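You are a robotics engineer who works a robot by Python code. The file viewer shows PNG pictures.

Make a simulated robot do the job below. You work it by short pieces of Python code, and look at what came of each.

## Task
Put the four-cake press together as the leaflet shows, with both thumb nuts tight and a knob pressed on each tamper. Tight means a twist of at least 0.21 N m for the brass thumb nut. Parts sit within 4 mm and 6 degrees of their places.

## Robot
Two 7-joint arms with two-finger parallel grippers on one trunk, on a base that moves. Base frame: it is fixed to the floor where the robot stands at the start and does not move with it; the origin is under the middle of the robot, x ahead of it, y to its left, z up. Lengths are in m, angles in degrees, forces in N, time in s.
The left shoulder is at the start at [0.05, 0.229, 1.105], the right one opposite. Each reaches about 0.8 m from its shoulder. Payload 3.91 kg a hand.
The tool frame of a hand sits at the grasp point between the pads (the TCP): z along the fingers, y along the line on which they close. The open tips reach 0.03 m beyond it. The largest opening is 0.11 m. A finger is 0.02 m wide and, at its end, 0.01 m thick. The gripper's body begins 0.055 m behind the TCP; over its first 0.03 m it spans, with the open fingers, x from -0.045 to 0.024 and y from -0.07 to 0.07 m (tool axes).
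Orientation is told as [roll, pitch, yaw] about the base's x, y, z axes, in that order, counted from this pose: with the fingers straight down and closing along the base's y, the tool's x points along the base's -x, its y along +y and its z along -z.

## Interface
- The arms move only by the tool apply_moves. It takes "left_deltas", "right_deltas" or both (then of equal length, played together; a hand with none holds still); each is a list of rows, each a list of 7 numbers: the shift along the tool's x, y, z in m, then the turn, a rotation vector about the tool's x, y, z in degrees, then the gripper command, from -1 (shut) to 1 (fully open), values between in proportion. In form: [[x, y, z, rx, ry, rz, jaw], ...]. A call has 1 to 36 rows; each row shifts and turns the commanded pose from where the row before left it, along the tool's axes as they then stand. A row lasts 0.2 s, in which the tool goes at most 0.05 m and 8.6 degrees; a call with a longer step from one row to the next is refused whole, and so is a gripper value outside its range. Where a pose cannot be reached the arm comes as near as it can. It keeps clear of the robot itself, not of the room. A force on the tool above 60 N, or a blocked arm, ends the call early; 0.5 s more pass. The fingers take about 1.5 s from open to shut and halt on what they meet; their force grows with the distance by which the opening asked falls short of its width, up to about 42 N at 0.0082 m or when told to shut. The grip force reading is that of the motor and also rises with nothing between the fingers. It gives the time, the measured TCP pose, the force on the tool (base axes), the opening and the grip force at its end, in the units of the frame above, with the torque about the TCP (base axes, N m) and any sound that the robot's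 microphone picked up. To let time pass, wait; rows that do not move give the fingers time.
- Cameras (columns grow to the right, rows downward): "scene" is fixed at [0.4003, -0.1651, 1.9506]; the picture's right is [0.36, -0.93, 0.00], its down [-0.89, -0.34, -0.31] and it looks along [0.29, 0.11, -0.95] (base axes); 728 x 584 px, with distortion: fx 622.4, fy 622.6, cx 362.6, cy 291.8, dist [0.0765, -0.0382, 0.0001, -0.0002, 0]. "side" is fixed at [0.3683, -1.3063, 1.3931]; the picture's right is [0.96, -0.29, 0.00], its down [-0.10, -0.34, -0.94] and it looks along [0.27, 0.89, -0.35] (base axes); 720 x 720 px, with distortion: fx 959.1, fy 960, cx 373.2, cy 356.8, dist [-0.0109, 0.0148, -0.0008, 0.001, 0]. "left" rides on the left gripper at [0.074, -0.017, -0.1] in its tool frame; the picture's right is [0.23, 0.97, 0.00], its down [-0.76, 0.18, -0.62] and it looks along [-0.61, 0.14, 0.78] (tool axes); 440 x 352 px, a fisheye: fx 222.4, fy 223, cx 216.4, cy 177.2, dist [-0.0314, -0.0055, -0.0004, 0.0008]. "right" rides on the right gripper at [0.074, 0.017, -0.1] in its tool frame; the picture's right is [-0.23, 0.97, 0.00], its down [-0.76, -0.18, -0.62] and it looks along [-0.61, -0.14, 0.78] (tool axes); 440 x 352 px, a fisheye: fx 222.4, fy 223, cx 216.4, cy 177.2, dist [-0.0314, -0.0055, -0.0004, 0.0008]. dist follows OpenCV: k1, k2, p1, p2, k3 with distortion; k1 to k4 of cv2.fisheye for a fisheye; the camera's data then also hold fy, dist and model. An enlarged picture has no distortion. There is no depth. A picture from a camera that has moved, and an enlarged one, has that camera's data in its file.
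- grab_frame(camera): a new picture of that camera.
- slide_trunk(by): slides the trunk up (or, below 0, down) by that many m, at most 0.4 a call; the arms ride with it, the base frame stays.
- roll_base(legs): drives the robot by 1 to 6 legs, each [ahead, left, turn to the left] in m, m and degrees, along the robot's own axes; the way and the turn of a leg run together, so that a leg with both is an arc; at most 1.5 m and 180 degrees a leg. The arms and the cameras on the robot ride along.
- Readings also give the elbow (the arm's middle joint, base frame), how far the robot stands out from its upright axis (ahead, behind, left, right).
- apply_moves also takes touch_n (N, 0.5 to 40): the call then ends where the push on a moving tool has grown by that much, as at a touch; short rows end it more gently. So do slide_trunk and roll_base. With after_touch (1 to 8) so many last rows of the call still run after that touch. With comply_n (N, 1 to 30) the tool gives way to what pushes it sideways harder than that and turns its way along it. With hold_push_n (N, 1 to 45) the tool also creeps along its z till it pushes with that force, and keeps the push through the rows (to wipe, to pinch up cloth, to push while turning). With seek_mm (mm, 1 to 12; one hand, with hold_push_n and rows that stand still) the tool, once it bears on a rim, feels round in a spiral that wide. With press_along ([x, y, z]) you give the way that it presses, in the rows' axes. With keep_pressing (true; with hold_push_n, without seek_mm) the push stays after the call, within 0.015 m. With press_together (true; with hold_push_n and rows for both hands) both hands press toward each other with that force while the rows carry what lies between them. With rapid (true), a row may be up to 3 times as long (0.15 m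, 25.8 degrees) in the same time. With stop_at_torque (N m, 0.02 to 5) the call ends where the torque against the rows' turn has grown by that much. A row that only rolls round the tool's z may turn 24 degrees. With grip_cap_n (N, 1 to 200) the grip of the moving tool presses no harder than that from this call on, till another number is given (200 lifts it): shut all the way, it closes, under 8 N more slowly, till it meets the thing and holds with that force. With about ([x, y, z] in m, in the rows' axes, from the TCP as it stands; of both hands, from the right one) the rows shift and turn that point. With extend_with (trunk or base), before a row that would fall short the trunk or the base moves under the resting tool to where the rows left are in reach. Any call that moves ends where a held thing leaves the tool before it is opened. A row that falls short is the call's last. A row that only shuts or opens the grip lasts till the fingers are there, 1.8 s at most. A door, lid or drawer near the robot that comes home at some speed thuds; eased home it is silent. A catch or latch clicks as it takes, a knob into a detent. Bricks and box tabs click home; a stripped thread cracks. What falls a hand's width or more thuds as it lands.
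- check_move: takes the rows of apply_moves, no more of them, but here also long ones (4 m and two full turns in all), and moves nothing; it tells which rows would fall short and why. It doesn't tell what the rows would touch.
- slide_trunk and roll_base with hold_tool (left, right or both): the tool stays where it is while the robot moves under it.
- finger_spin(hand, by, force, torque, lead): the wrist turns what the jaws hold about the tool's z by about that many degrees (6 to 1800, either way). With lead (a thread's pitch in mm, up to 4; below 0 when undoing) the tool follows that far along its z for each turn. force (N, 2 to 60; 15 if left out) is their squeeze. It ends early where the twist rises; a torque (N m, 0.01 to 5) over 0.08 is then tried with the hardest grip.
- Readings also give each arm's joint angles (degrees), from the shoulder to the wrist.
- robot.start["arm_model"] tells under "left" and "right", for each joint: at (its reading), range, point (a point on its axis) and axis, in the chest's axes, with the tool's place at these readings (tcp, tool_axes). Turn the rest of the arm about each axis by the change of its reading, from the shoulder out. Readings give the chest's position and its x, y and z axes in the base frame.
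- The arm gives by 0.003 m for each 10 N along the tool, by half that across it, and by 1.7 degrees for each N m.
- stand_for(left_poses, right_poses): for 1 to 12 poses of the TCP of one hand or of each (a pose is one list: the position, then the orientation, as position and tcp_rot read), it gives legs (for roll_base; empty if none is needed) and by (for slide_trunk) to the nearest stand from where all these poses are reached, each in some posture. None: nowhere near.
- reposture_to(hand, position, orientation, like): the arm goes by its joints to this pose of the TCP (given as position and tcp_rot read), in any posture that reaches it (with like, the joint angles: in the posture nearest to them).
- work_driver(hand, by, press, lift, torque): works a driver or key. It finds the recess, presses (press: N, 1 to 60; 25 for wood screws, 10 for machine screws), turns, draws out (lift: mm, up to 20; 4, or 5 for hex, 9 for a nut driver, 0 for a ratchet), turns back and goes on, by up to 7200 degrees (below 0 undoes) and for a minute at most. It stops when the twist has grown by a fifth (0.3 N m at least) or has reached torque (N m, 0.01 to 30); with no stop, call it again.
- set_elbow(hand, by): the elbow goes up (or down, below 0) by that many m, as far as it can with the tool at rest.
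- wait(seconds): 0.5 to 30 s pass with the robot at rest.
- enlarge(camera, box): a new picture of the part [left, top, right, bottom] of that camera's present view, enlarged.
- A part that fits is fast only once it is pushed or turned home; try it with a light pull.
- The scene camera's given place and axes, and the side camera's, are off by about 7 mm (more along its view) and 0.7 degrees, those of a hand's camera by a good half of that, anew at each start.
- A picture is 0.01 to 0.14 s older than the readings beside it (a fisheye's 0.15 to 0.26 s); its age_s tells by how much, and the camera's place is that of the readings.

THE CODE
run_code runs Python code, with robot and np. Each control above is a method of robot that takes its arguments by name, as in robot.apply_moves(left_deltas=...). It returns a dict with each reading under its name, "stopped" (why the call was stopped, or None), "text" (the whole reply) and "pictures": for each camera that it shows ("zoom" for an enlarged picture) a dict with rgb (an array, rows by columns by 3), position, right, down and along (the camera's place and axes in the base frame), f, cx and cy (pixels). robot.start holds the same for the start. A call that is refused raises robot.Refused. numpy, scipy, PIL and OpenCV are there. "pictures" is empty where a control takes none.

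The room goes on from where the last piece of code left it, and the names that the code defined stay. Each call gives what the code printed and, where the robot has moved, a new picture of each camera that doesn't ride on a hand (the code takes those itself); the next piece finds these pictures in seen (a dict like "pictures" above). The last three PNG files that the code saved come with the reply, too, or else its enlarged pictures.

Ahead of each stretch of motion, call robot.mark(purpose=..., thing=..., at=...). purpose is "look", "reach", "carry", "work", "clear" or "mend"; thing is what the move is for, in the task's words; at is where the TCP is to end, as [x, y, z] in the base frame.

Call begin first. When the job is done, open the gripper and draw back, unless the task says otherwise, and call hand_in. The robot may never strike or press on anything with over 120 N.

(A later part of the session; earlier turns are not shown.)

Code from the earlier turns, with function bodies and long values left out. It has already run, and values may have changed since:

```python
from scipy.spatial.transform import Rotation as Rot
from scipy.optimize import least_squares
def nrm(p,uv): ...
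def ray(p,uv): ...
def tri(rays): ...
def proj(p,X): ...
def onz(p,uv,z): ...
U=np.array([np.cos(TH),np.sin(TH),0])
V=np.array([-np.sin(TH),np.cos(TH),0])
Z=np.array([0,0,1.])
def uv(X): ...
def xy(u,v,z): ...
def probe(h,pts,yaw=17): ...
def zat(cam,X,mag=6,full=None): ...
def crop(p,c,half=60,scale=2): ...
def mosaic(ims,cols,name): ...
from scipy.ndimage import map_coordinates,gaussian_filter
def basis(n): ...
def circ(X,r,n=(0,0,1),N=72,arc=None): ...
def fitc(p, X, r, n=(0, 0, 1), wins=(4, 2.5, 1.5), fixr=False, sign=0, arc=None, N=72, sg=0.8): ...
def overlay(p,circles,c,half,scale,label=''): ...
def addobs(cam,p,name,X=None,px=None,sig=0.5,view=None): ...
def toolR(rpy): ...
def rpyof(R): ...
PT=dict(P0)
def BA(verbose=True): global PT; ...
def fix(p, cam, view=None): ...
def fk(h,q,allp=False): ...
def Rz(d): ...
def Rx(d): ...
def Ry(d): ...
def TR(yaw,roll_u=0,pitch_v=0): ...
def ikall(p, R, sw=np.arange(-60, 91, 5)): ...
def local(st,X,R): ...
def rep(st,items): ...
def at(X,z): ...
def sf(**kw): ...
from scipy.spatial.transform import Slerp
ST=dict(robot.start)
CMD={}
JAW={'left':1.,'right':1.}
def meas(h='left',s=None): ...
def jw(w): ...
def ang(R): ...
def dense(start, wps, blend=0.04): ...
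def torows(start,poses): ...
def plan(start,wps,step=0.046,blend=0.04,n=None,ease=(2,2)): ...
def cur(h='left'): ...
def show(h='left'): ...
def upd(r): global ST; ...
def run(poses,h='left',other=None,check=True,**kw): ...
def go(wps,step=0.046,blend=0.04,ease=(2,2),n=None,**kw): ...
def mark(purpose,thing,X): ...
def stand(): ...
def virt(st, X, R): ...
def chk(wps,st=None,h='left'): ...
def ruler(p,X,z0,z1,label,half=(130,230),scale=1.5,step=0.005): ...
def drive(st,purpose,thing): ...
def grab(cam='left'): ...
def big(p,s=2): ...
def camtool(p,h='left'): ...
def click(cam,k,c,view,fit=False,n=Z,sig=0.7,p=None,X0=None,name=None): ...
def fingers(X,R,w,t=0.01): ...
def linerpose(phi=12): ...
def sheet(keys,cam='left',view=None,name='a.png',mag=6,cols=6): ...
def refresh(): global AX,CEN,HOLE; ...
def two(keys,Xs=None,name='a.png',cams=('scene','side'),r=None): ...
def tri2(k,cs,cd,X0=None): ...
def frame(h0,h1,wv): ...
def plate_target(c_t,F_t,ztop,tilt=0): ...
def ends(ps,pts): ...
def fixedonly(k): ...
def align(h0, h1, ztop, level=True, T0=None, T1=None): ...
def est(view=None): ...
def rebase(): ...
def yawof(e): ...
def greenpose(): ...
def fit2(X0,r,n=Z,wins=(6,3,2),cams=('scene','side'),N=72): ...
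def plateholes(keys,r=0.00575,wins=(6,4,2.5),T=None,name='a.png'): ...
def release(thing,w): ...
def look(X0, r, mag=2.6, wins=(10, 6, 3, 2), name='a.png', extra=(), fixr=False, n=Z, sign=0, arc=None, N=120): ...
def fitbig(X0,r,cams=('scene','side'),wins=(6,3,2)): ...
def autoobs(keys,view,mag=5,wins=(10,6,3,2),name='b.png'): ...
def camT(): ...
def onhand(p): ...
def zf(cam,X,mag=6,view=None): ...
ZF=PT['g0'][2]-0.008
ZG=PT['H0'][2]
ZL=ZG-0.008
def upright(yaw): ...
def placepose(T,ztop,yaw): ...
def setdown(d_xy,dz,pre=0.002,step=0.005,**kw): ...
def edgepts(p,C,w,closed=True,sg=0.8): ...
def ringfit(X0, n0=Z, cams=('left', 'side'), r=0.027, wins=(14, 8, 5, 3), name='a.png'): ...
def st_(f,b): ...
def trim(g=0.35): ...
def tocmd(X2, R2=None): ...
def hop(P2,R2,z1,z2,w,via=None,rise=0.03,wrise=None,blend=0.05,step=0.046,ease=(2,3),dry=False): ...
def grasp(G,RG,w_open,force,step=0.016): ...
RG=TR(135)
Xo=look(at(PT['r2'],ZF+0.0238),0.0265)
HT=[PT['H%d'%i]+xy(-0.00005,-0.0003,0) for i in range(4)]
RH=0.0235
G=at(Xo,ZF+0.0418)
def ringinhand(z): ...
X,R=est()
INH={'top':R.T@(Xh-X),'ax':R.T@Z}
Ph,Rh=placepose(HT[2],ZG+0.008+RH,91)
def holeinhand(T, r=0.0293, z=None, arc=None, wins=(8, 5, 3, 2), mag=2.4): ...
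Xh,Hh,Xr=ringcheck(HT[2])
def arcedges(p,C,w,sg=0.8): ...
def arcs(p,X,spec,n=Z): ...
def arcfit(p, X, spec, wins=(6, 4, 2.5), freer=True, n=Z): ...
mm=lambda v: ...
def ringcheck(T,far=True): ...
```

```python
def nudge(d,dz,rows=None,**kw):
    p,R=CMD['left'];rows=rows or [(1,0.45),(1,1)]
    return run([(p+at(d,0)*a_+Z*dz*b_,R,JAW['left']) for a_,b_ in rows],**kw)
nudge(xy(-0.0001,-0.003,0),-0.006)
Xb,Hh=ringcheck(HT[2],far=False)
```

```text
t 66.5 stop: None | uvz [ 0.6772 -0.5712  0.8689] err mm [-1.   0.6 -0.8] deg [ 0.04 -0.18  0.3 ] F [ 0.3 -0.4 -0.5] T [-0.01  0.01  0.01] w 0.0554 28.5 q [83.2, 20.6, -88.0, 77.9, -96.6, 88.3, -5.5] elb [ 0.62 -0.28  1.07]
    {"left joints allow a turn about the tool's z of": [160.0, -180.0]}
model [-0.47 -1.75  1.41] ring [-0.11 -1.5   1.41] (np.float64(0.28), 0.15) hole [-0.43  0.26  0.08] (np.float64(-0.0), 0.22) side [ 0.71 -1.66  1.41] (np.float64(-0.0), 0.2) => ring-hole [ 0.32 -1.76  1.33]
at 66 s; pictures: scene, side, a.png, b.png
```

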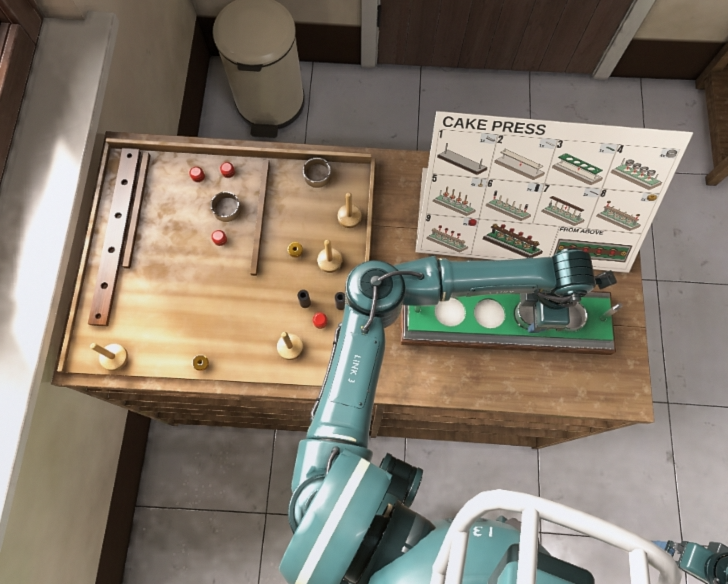

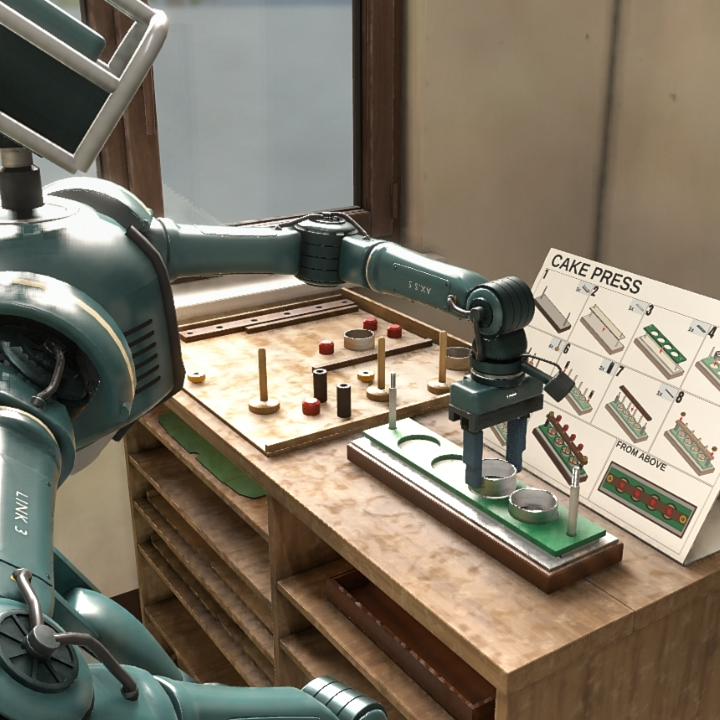

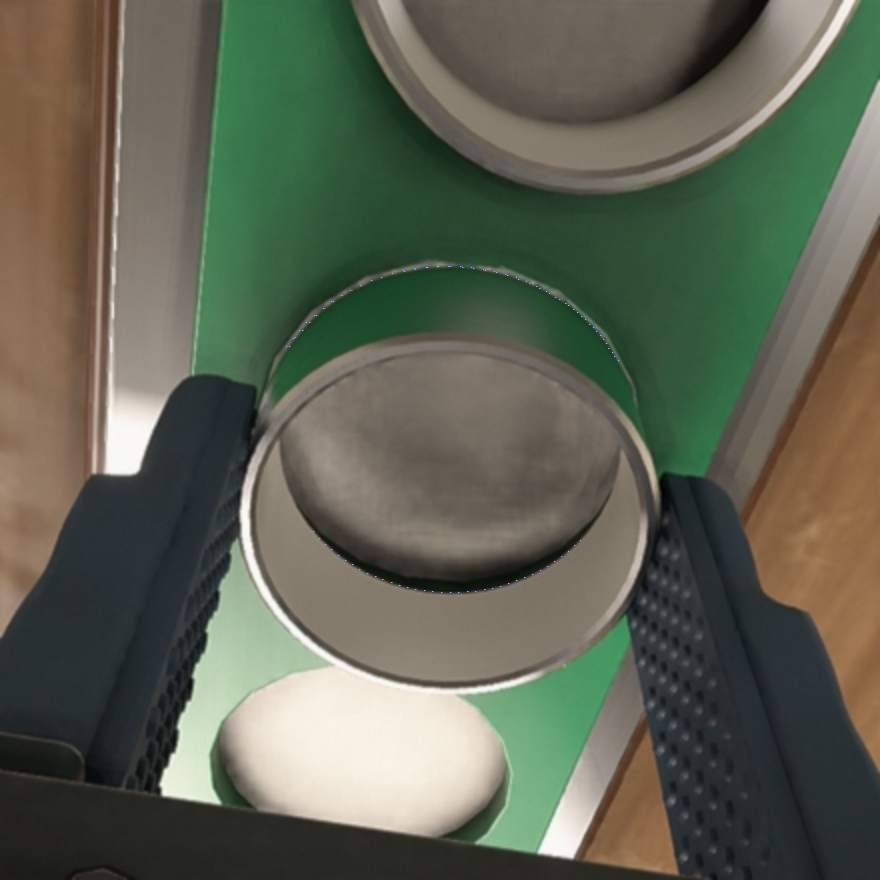

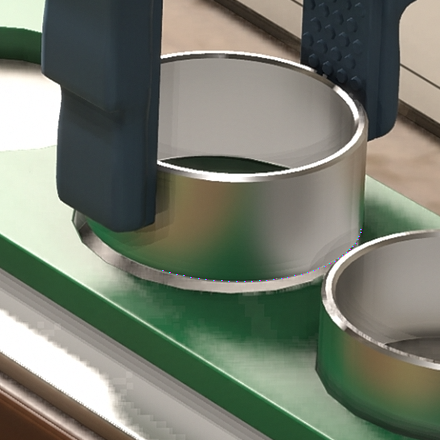

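```python
nudge(xy(-0.0002,0.0014,0),-0.0088,rows=[(1,0),(1,0.15),(1,0.45),(1,0.8),(1,1)])
X,R=est();Xr,nr=ringfit(X+R@INH['top'],Z,wins=(8,5,3));print(mm(Xr-HT[2]),np.degrees(np.arcsin(uv(nr)[:2])))
```

```text
t 67.7 stop: None | uvz [ 0.6789 -0.5705  0.8618] err mm [ 0.9 -0.1  0.9] deg [ 0.04 -0.18  0.3 ] F [-0.3 -0.9 -0.3] T [ 0.02 -0.02  0.01] w 0.0554 28.7 q [82.5, 20.5, -88.3, 77.7, -97.1, 87.6, -5.7] elb [ 0.62 -0.28  1.07]
    {"left joints allow a turn about the tool's z of": [160.0, -180.0]}
[ 0.83  0.04 17.02] [ 0.3859 -0.8701]
at 68 s; pictures: scene, side, a.png
```

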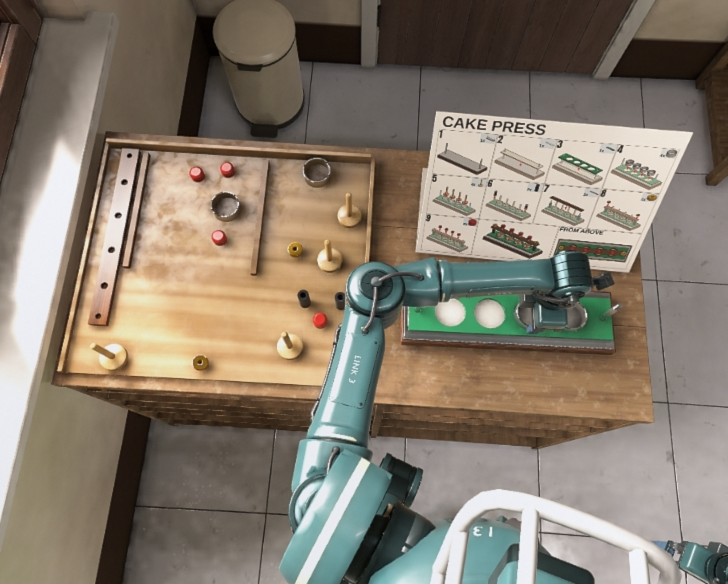

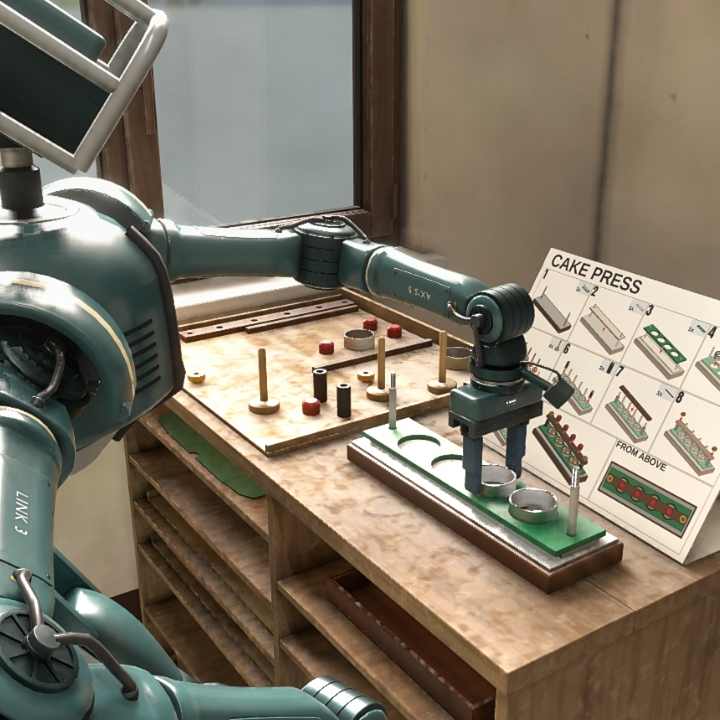

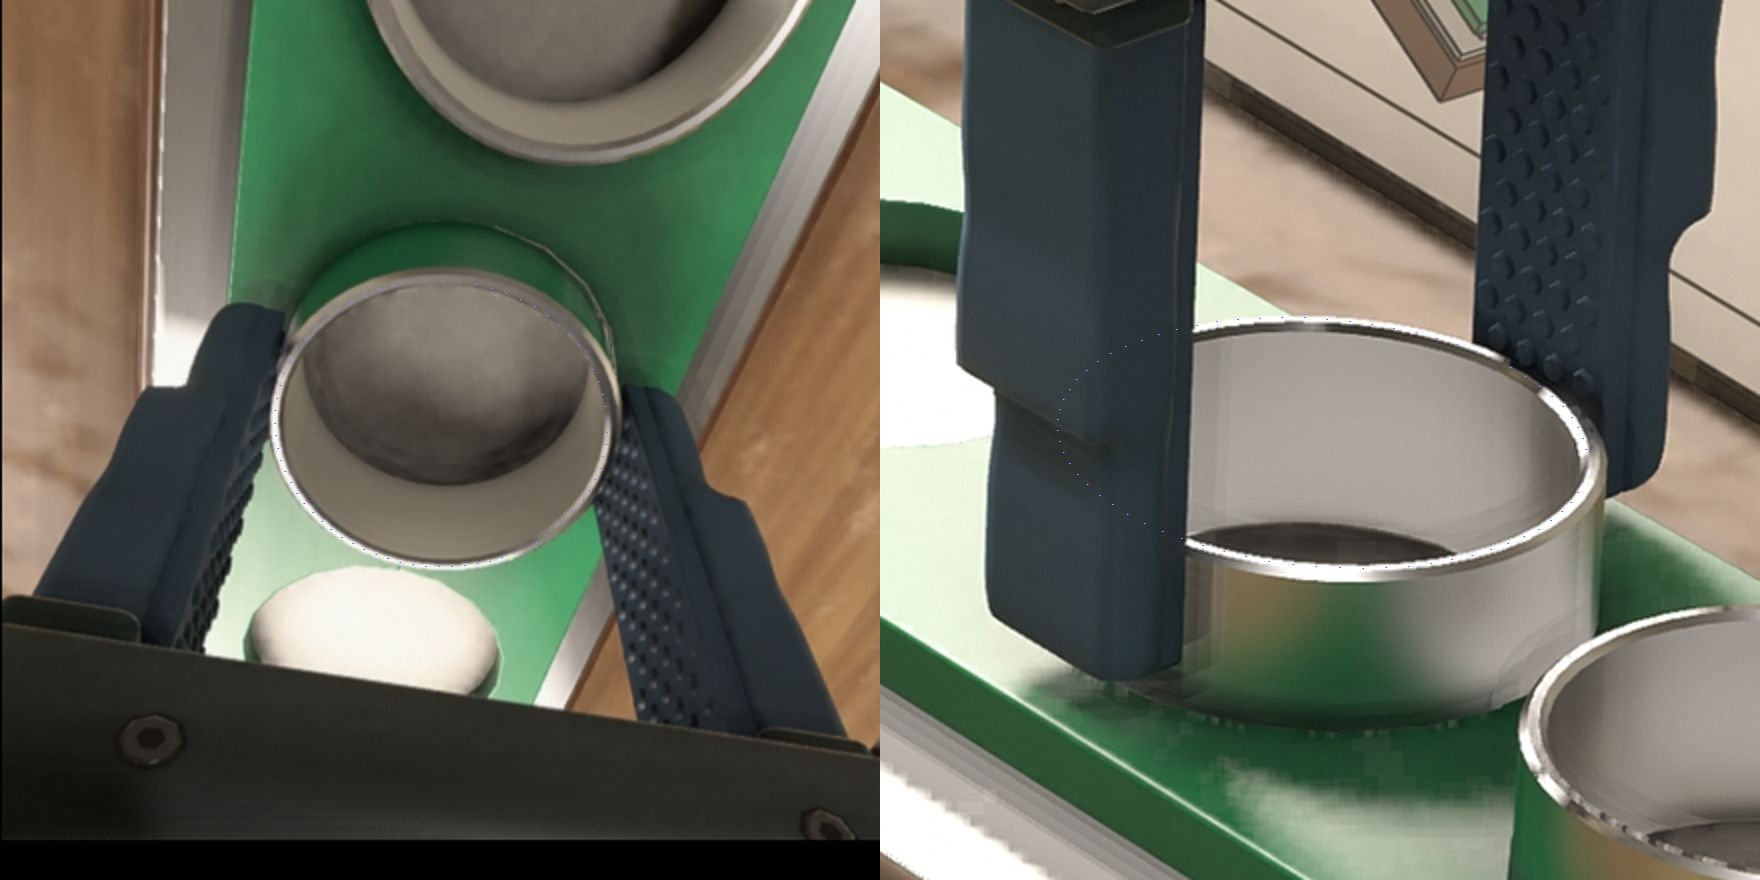

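```python
def letgo(thing,w,dz=0.0):
    p,R=CMD['left'];mark('clear',thing,p+Z*dz);run(([(p+Z*dz,R,-1)] if dz else [])+[(p+Z*dz,R,jw(w))])
letgo('second ring',0.066,-0.0012)
p,R=CMD['left'];P2=xy(0.72,-0.33,0.975);mark('clear','second ring',P2)
go([(at(p,0.90),R,jw(0.066)),(at(p,0.968)+V*0.02,R,jw(0.068)),(P2,TR(120),jw(0.068))],blend=[0.01,0.05])
B=(0.188,-0.272,-47.5)
seq=[(at(PT['r3'],0.96),TR(150)),(at(PT['r3'],0.829),TR(150)),(at(PT['r3'],0.965),TR(150)),(xy(.78,-.3,.975),TR(110)),(at(HT[1],0.93),TR(91)),(at(HT[1],0.86),TR(91)),(at(HT[1],0.965),TR(91)),(at(PT['r4'],0.96),TR(180)),(at(PT['r4'],0.829),TR(180)),(at(PT['r4'],0.965),TR(180)),(at(HT[0],0.965),TR(91)),(at(HT[0],0.86),TR(91))]
print(chk(seq,B))
```

```text
t 68.6 stop: None | uvz [ 0.6788 -0.5708  0.8615] err mm [ 0.8 -0.4  1.8] deg [ 0.04 -0.18  0.3 ] F [-1.1  0.4  0.8] T [ 0.01 -0.01  0.02] w 0.0663 0.1 q [82.4, 20.5, -88.4, 77.6, -97.2, 87.4, -5.7] elb [ 0.62 -0.28  1.07]
    {"left joints allow a turn about the tool's z of": [160.0, -180.0]}
t 71.1 stop: None | uvz [ 0.7204 -0.3311  0.9756] err mm [ 0.4 -1.1  0.6] deg [-0.31 -0.06  0.1 ] F [-0.2 -0.4 -0.1] T [-0.04 -0.04 -0.02] w 0.0678 0.1 q [92.2, 60.1, -81.3, 100.1, -86.9, 99.9, 6.3] elb [ 0.58 -0.07  1.11]
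    {"left joints allow a turn about the tool's z of": [170.0, -160.0]}
every row is in reach
at 71 s; pictures: scene, side
```

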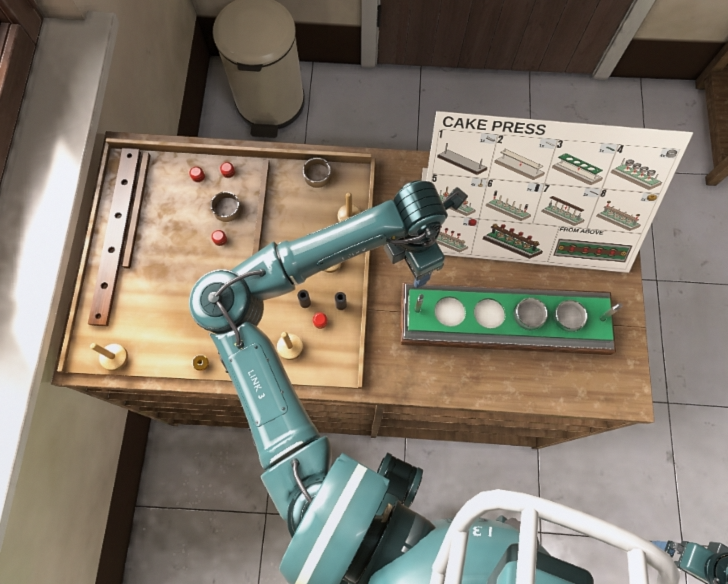

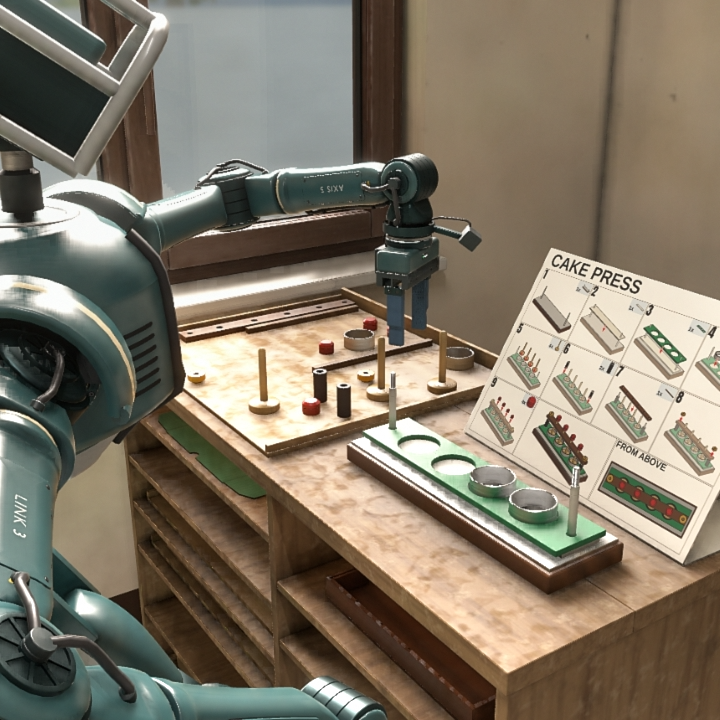

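```python
r=drive(B,'reach','third ring');CMD['left']=est()
G=at(PT['r3'],ZF+0.042);RG=TR(175)
print(chk([(at(G,0.965),RG),(G,RG)]))
for k in('t3','t4','r4'): print(k,RG.T@(PT[k]-G))
```

```text
(np.float64(0.189977909121698), np.float64(-0.2737037158055181), np.float64(-48.20548456481967), np.float64(1.1023)) [0.2597, -0.2046, -31.2]
t 72.9 stop: None | uvz [ 0.7283 -0.4091  0.975 ] err mm [0. 0. 0.] deg [0. 0. 0.] F [-0.   1.3 -0.3] T [ 0.03  0.02 -0.01] w 0.0678 0.1 q [92.2, 60.0, -81.4, 99.9, -87.0, 99.9, 6.2] elb [ 0.7  -0.11  1.11]
every row is in reach
t3 [-0.1856  0.0565 -0.0601]
t4 [-0.0853  0.0808 -0.0602]
r4 [-0.1044 -0.1693  0.0179]
at 73 s; pictures: scene, side
```

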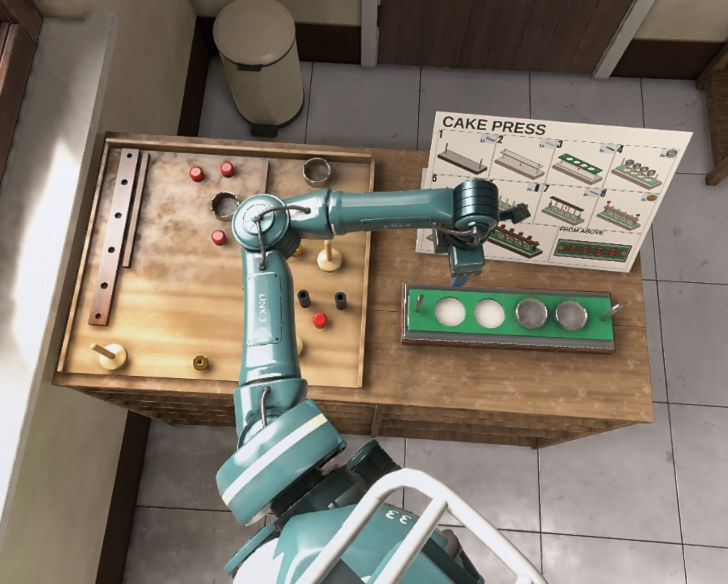

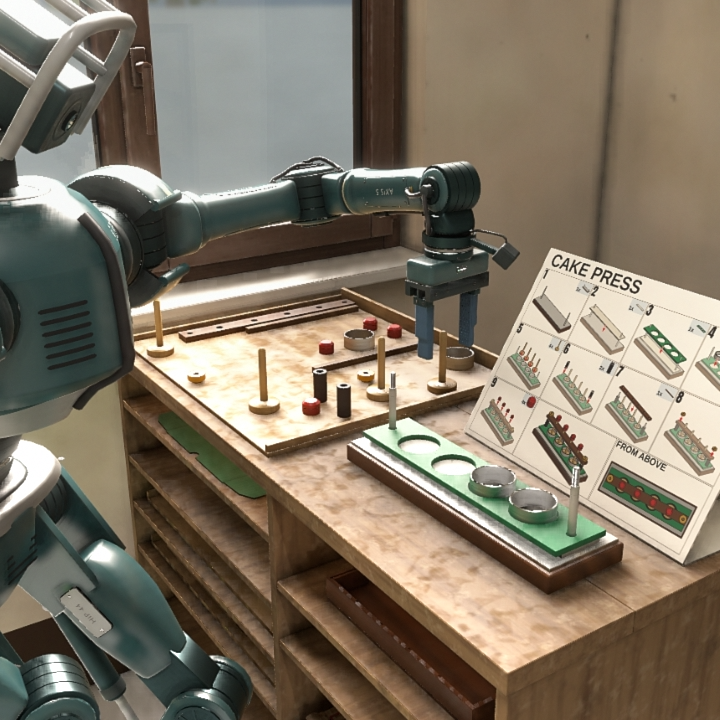

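```python
from scipy.spatial import cKDTree
def boxpts(x0,x1,y0,y1,z0,z1,s=0.008):
    g=np.stack(np.meshgrid(*[np.linspace(a_,b_,max(2,int((b_-a_)/s)+1)) for a_,b_ in((x0,x1),(y0,y1),(z0,z1))]),-1).reshape(-1,3);return g
BODY=np.vstack([boxpts(-.024,.024,-.07,.07,-.13,-.055),boxpts(-.046,-.024,-.025,.025,-.12,-.075),boxpts(.06,.105,-.04,.005,-.135,-.085),boxpts(-.045,.045,-.045,.045,-.24,-.13,0.015)])
def handpts(w): return np.vstack([BODY]+[boxpts(-.01,.01,*sorted((s*w/2,s*(w/2+t))),z0,z1,0.005) for s in(-1,1) for t,z0,z1 in((0.01,0.008,0.03),(0.016,-0.055,0.008))])
def cylpts(X,r,z0,z1):
    return np.vstack([circ(at(X,z),r,N=max(8,int(r*1500))) for z in np.linspace(z0,z1,max(2,int((z1-z0)/0.005)+1))]+[at(X,z1)[None]])
a_,b_,c_=xy(0.8122,-0.352,0.784),xy(0.7922,-0.774,0.784),xy(0.9602,-0.358,1.048)
LEAF=np.array([a_+(b_-a_)*i+(c_-a_)*j for i in np.linspace(0,1,60) for j in np.linspace(0,1,45)])
OB={'leaflet':LEAF,'pL':cylpts(PT['pL'],.005,.82,.91),'pR':cylpts(PT['pR'],.005,.82,.91)}
def tamperpts(X,z0): return np.vstack([cylpts(X,.006,z0,z0+.102),cylpts(X,.0245,z0,z0+.013)])
for k in('t1','t2','t3','t4'): OB[k]=tamperpts(PT[k],ZF)
for k in('s1','s2'): OB[k]=cylpts(PT[k],.0105,ZF,ZF+.05)
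for k in('k1','k2','k3','k4'): OB[k]=cylpts(PT[k],.014,ZF,ZF+.021)
for k in('n1','n2'): OB[k]=cylpts(PT[k],.015,ZF,ZF+.015)
for k in('r3','r4'): OB[k]=cylpts(PT[k],.028,ZF,ZF+.024)
for i in(2,3): OB['R%d'%i]=cylpts(HT[i],.028,ZL,ZL+.024)
HELD=[None]
def clear(ps,skip=(),verbose=True):
    P=[cur()]+list(ps);pts=[]
    for a_,b_ in zip(P[:-1],P[1:]):
        sl=Slerp([0,1],Rot.from_matrix([a_[1],b_[1]]))
        for f in(0.33,0.67,1):
            w=ST['left_grip_width'] if b_[2]<=-1 else (b_[2]+1)*0.055;H=handpts(w)
            if HELD[0] is not None: H=np.vstack([H,HELD[0]])
            pts.append(a_[0]+(b_[0]-a_[0])*f+H@sl(f).as_matrix().T)
    T=cKDTree(np.vstack(pts),balanced_tree=False,compact_nodes=False);d={k:T.query(v,distance_upper_bound=0.05)[0].min() for k,v in OB.items() if k not in skip}
    d={k:round(float(v*1e3)) for k,v in sorted(d.items(),key=lambda x:x[1]) if v<0.05}
    if verbose: print('clearance mm',d)
    return d
def fly(wp,blend,step=0.046,ease=(2,4),need=8,skip=(),dry=False,**kw):
    trim();ps=plan(cur(),wp,step,blend,ease=ease);d=clear(ps,skip)
    if dry or any(v<need for v in d.values()): print('not run',len(ps));return None
    return run(ps,**kw)
mark('reach','third ring',G);j=jw(0.068)
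fly([(xy(0.83,-0.22,0.975),TR(140),j),(at(G,0.955),RG,j),(at(G,0.862),RG,j)],[0.08,0.045])
def ringseen(X0):
    # a ring that stands free: outer foot on the near side, inner foot on the far side
    p=zf('left',at(X0,ZF+0.012),2.6);Xb,C,e=arcfit(p,at(X0,ZF),[(0.028,0.0007,-50,50),(0.026,0.0003,130,230)],wins=(7,4,2.5))
    overlay(p,C,(220,220),220,2).save('a.png');print('ring',mm(Xb-at(X0,ZF)),e);return Xb
Xo=ringseen(PT['r3']);Xo2=look(at(PT['r3'],ZF+RH),0.027,name=None)
```

```text
clearance mm {'r3': 21, 't4': 44, 'pL': 44}
t 76.3 stop: None | uvz [ 0.967  -0.1475  0.8611] err mm [-1.1 -2.9 -0.9] deg [-0.2   0.02  0.3 ] F [-0.7  0.5  0.2] T [ 0.03 -0.02  0.  ] w 0.0678 0.1 q [75.3, 71.4, -79.3, 45.9, -90.8, 84.5, 17.5] elb [ 0.68 -0.05  1.08]
    {"left joints allow a turn about the tool's z of": [190.0, -150.0]}
ring [-0.7  -0.17  0.  ] (np.float64(-0.0), 0.25)
look: off mm [0.31 0.11 0.  ] dia 52.67 fit 0.55
at 76 s; pictures: scene, side, a.png
```

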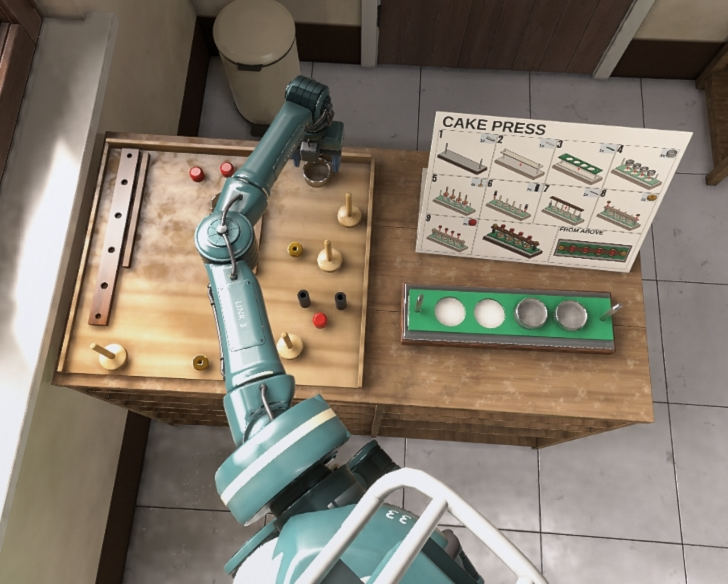

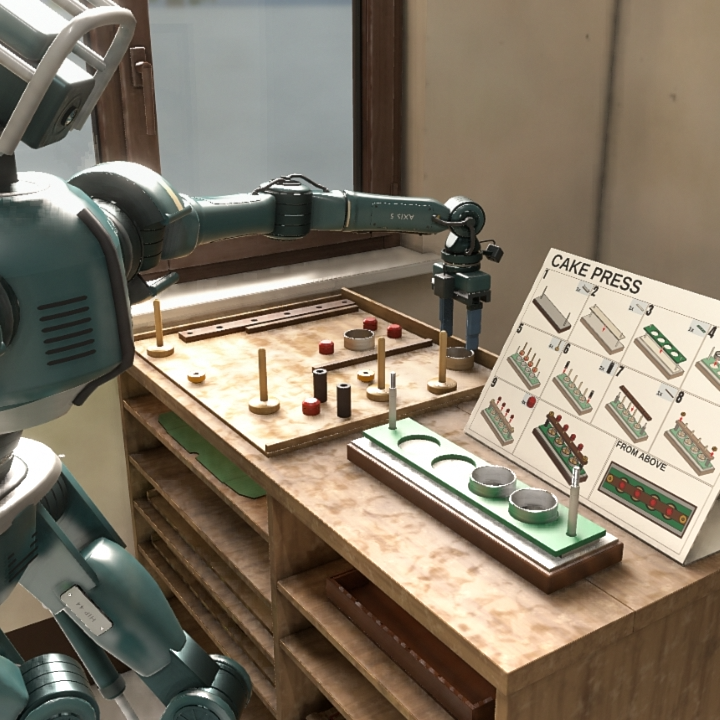

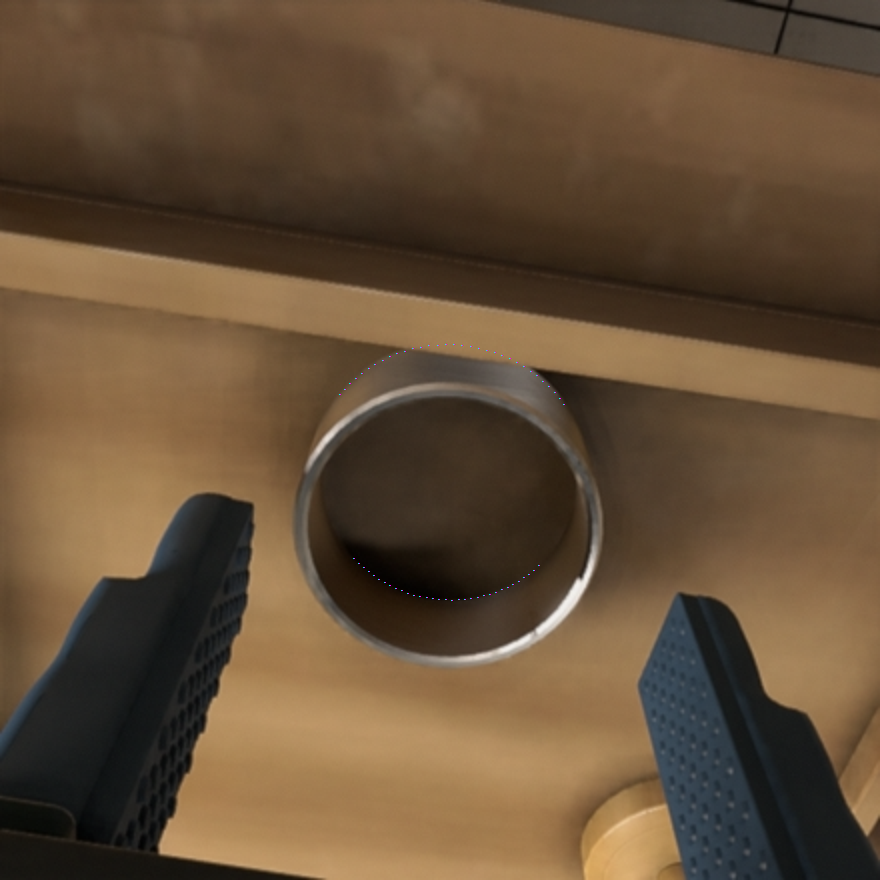

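```python
def grasp(G,RG,w_open,force,step=0.016,keep=0.5):
    X,R=est();p,Rc=CMD['left'];P=G+keep*(p-X);Rn=Rot.from_rotvec(keep*Rot.from_matrix(Rc@R.T).as_rotvec()).as_matrix()@RG
    ps=plan(cur(),[(P,Rn,jw(w_open))],step=step,ease=(1,2));run(ps+[(P,Rn,-1)],grip_cap_n=force)
Xo=(Xo+Xo2)/2;G=at(Xo,ZF+0.0418);grasp(G,RG,0.066,32)
def ringheld():
    X,R=est();Xb=ringseen(at(X,ZF));INH.clear();INH.update(top=R.T@(at(Xb,ZF+RH)-X),ax=R.T@Z);print(INH)
    HELD[0]=(cylpts(Xb,.028,ZF,ZF+.024)-X)@R
ringheld();OB.pop('r3')
```

```text
t 78.1 stop: None | uvz [ 0.9667 -0.1421  0.8305] err mm [-1.7  0.9 -0. ] deg [-0.22 -0.23 -0.1 ] F [ 0.5 -0.6 -0.2] T [0.02 0.   0.01] w 0.0561 28.9 q [71.1, 70.8, -79.6, 44.5, -89.0, 80.0, 16.0] elb [ 0.69 -0.05  1.07]
    {"left joints allow a turn about the tool's z of": [180.0, -150.0]}
ring [0.1  0.38 0.  ] (np.float64(0.28), 0.47)
{'top': array([-0.    , -0.0004,  0.0187]), 'ax': array([ 0.0062,  0.0019, -1.    ])}
at 78 s; pictures: scene, side, a.png
```

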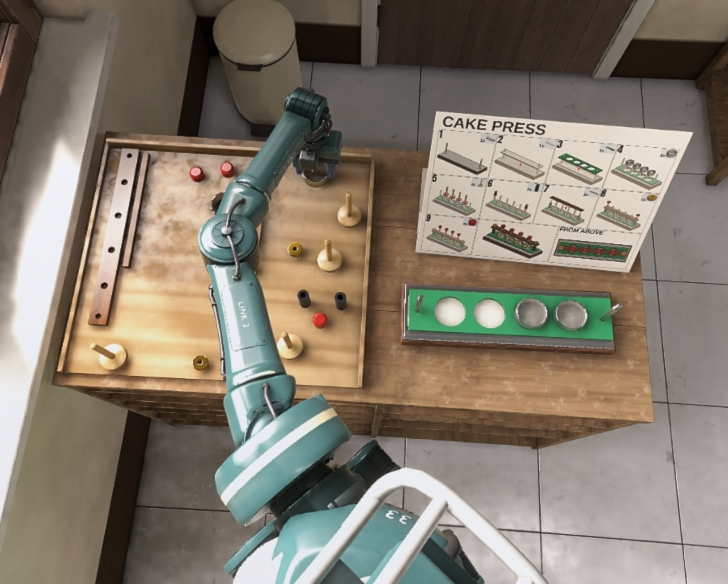

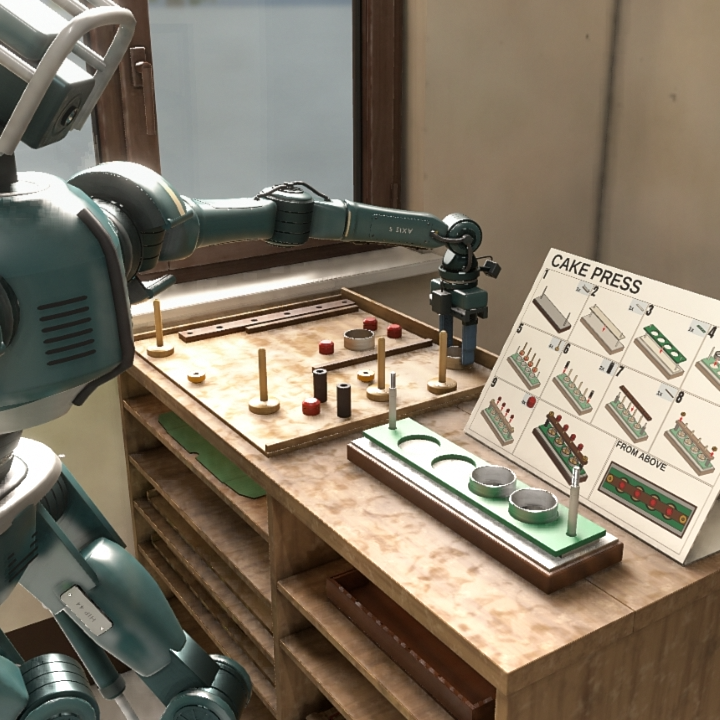

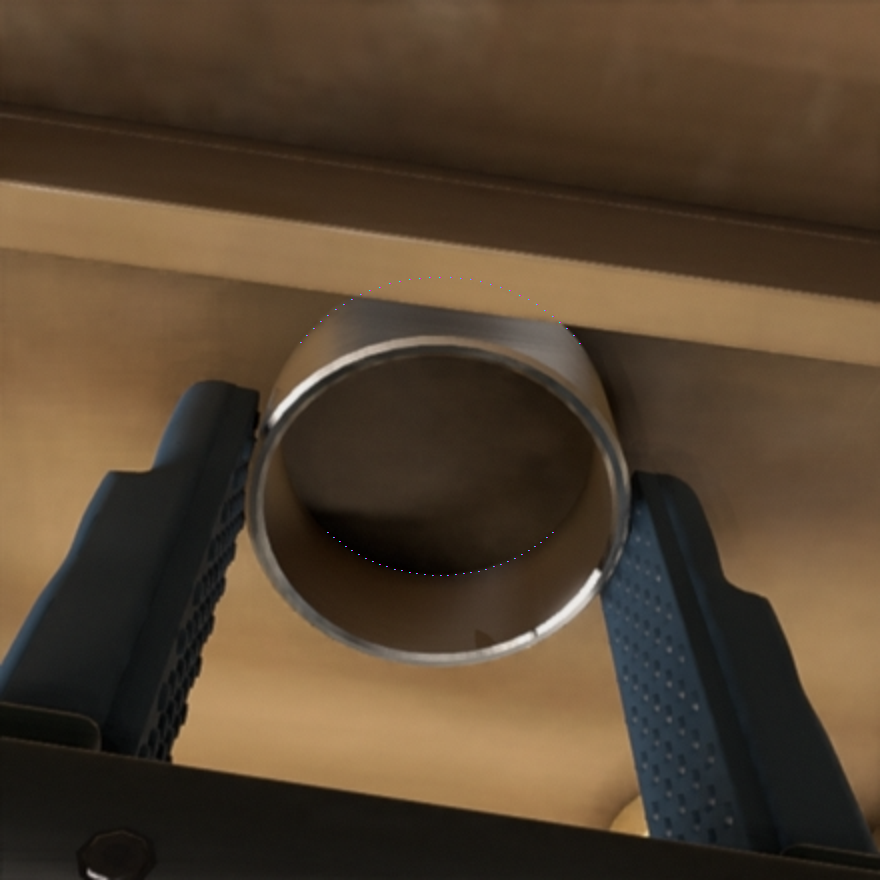

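```python
assert 0.054<ST['left_grip_width']<0.058 and abs(INH['top'][1])<0.0015
Ph,Rh=placepose(HT[1],ZG+0.008+RH,91);mark('carry','third ring',Ph-[0,0,0.016]);p,R=CMD['left']
fly([(at(p,0.87)-U*0.003,R,-1),(at(p,0.965)-U*0.02,R@Rz(5),-1),(xy(0.78,-0.27,0.975),TR(120),-1),(at(Ph,0.945),Rh,-1),(Ph,Rh,-1)],[0.015,0.04,0.1,0.03])
Xb,Hh=ringcheck(HT[1])
```

```text
clearance mm {'R2': 18, 'pL': 25, 't4': 36}
t 82.7 stop: None | uvz [ 0.6808 -0.4921  0.8768] err mm [2.9 2.1 0.3] deg [ 0.05  0.19 -0.  ] F [-0.7 -0.1 -0.2] T [ 0.04 -0.04 -0.01] w 0.0561 29.0 q [78.7, 45.0, -81.6, 94.8, -97.6, 90.6, 8.3] elb [ 0.7  -0.19  1.06]
    {"left joints allow a turn about the tool's z of": [180.0, -160.0]}
model [1.7  1.01 8.06] ring [1.97 0.88 8.06] (np.float64(0.26), 0.12) hole [ 0.15 -0.05  0.08] (np.float64(0.29), 0.35) side [2.55 1.33 8.06] (np.float64(0.0), 0.22) => ring-hole [1.82 0.93 7.98]
at 83 s; pictures: scene, side, a.png, b.png
```

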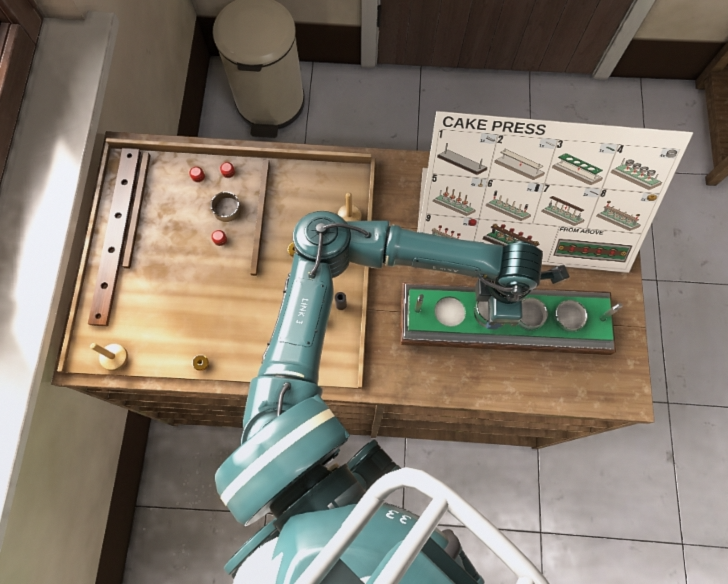

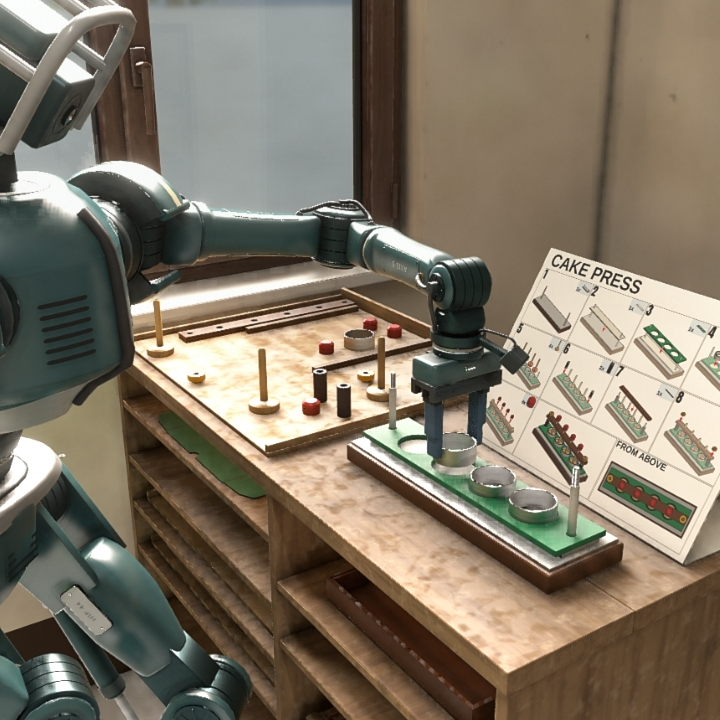

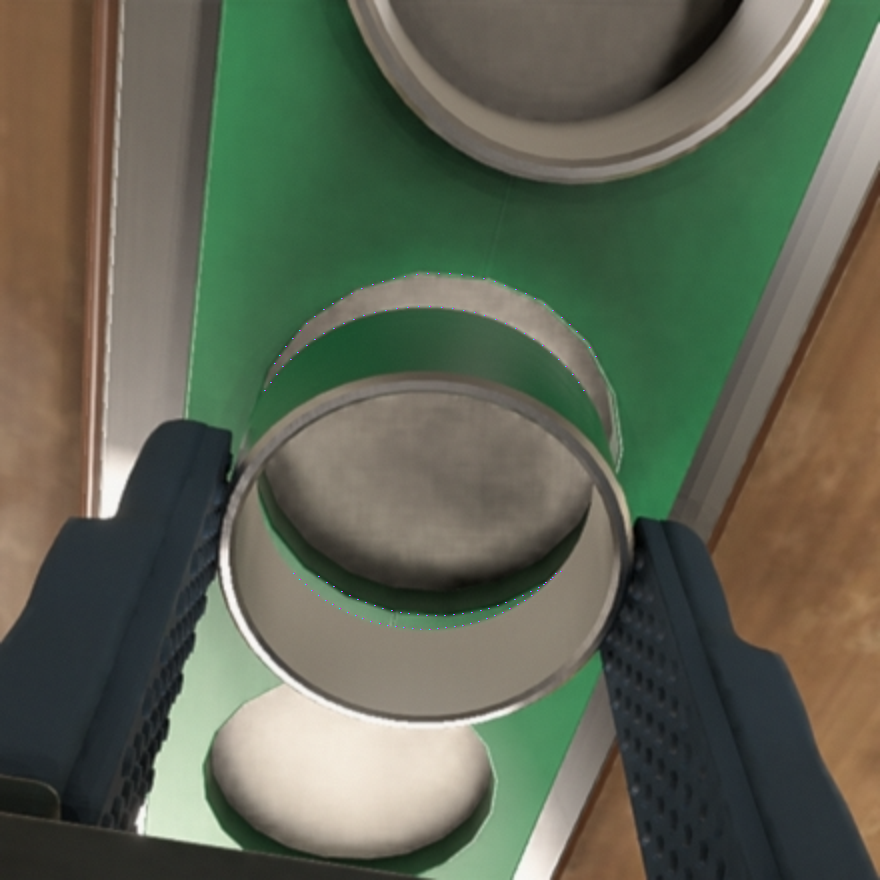

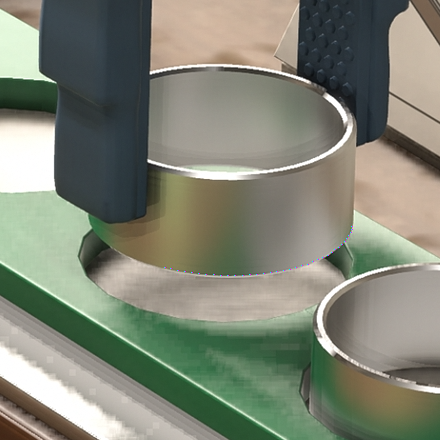

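```python
INH['top']=est()[1].T@(Xb+Z*RH-est()[0])
nudge(xy(-0.0012,-0.0002,0),-0.0045)
Xb,Hh=ringcheck(HT[1],far=False)
```

```text
t 83.5 stop: None | uvz [ 0.6781 -0.4949  0.873 ] err mm [ 1.4 -0.5  1. ] deg [ 0.05  0.19 -0.  ] F [-0.4 -0.5 -1.2] T [-0.02  0.03  0.02] w 0.0561 29.2 q [78.3, 44.7, -81.8, 94.8, -98.0, 90.2, 8.6] elb [ 0.7  -0.19  1.06]
    {"left joints allow a turn about the tool's z of": [180.0, -160.0]}
model [ 0.15 -1.22  4.17] ring [ 0.14 -1.27  4.17] (np.float64(0.23), 0.15) hole [-0.45  1.34  0.08] (np.float64(0.0), 0.13) side [ 0.22 -0.33  4.17] (np.float64(0.0), 0.35) => ring-hole [ 0.59 -2.61  4.08]
at 84 s; pictures: scene, side, a.png, b.png
```

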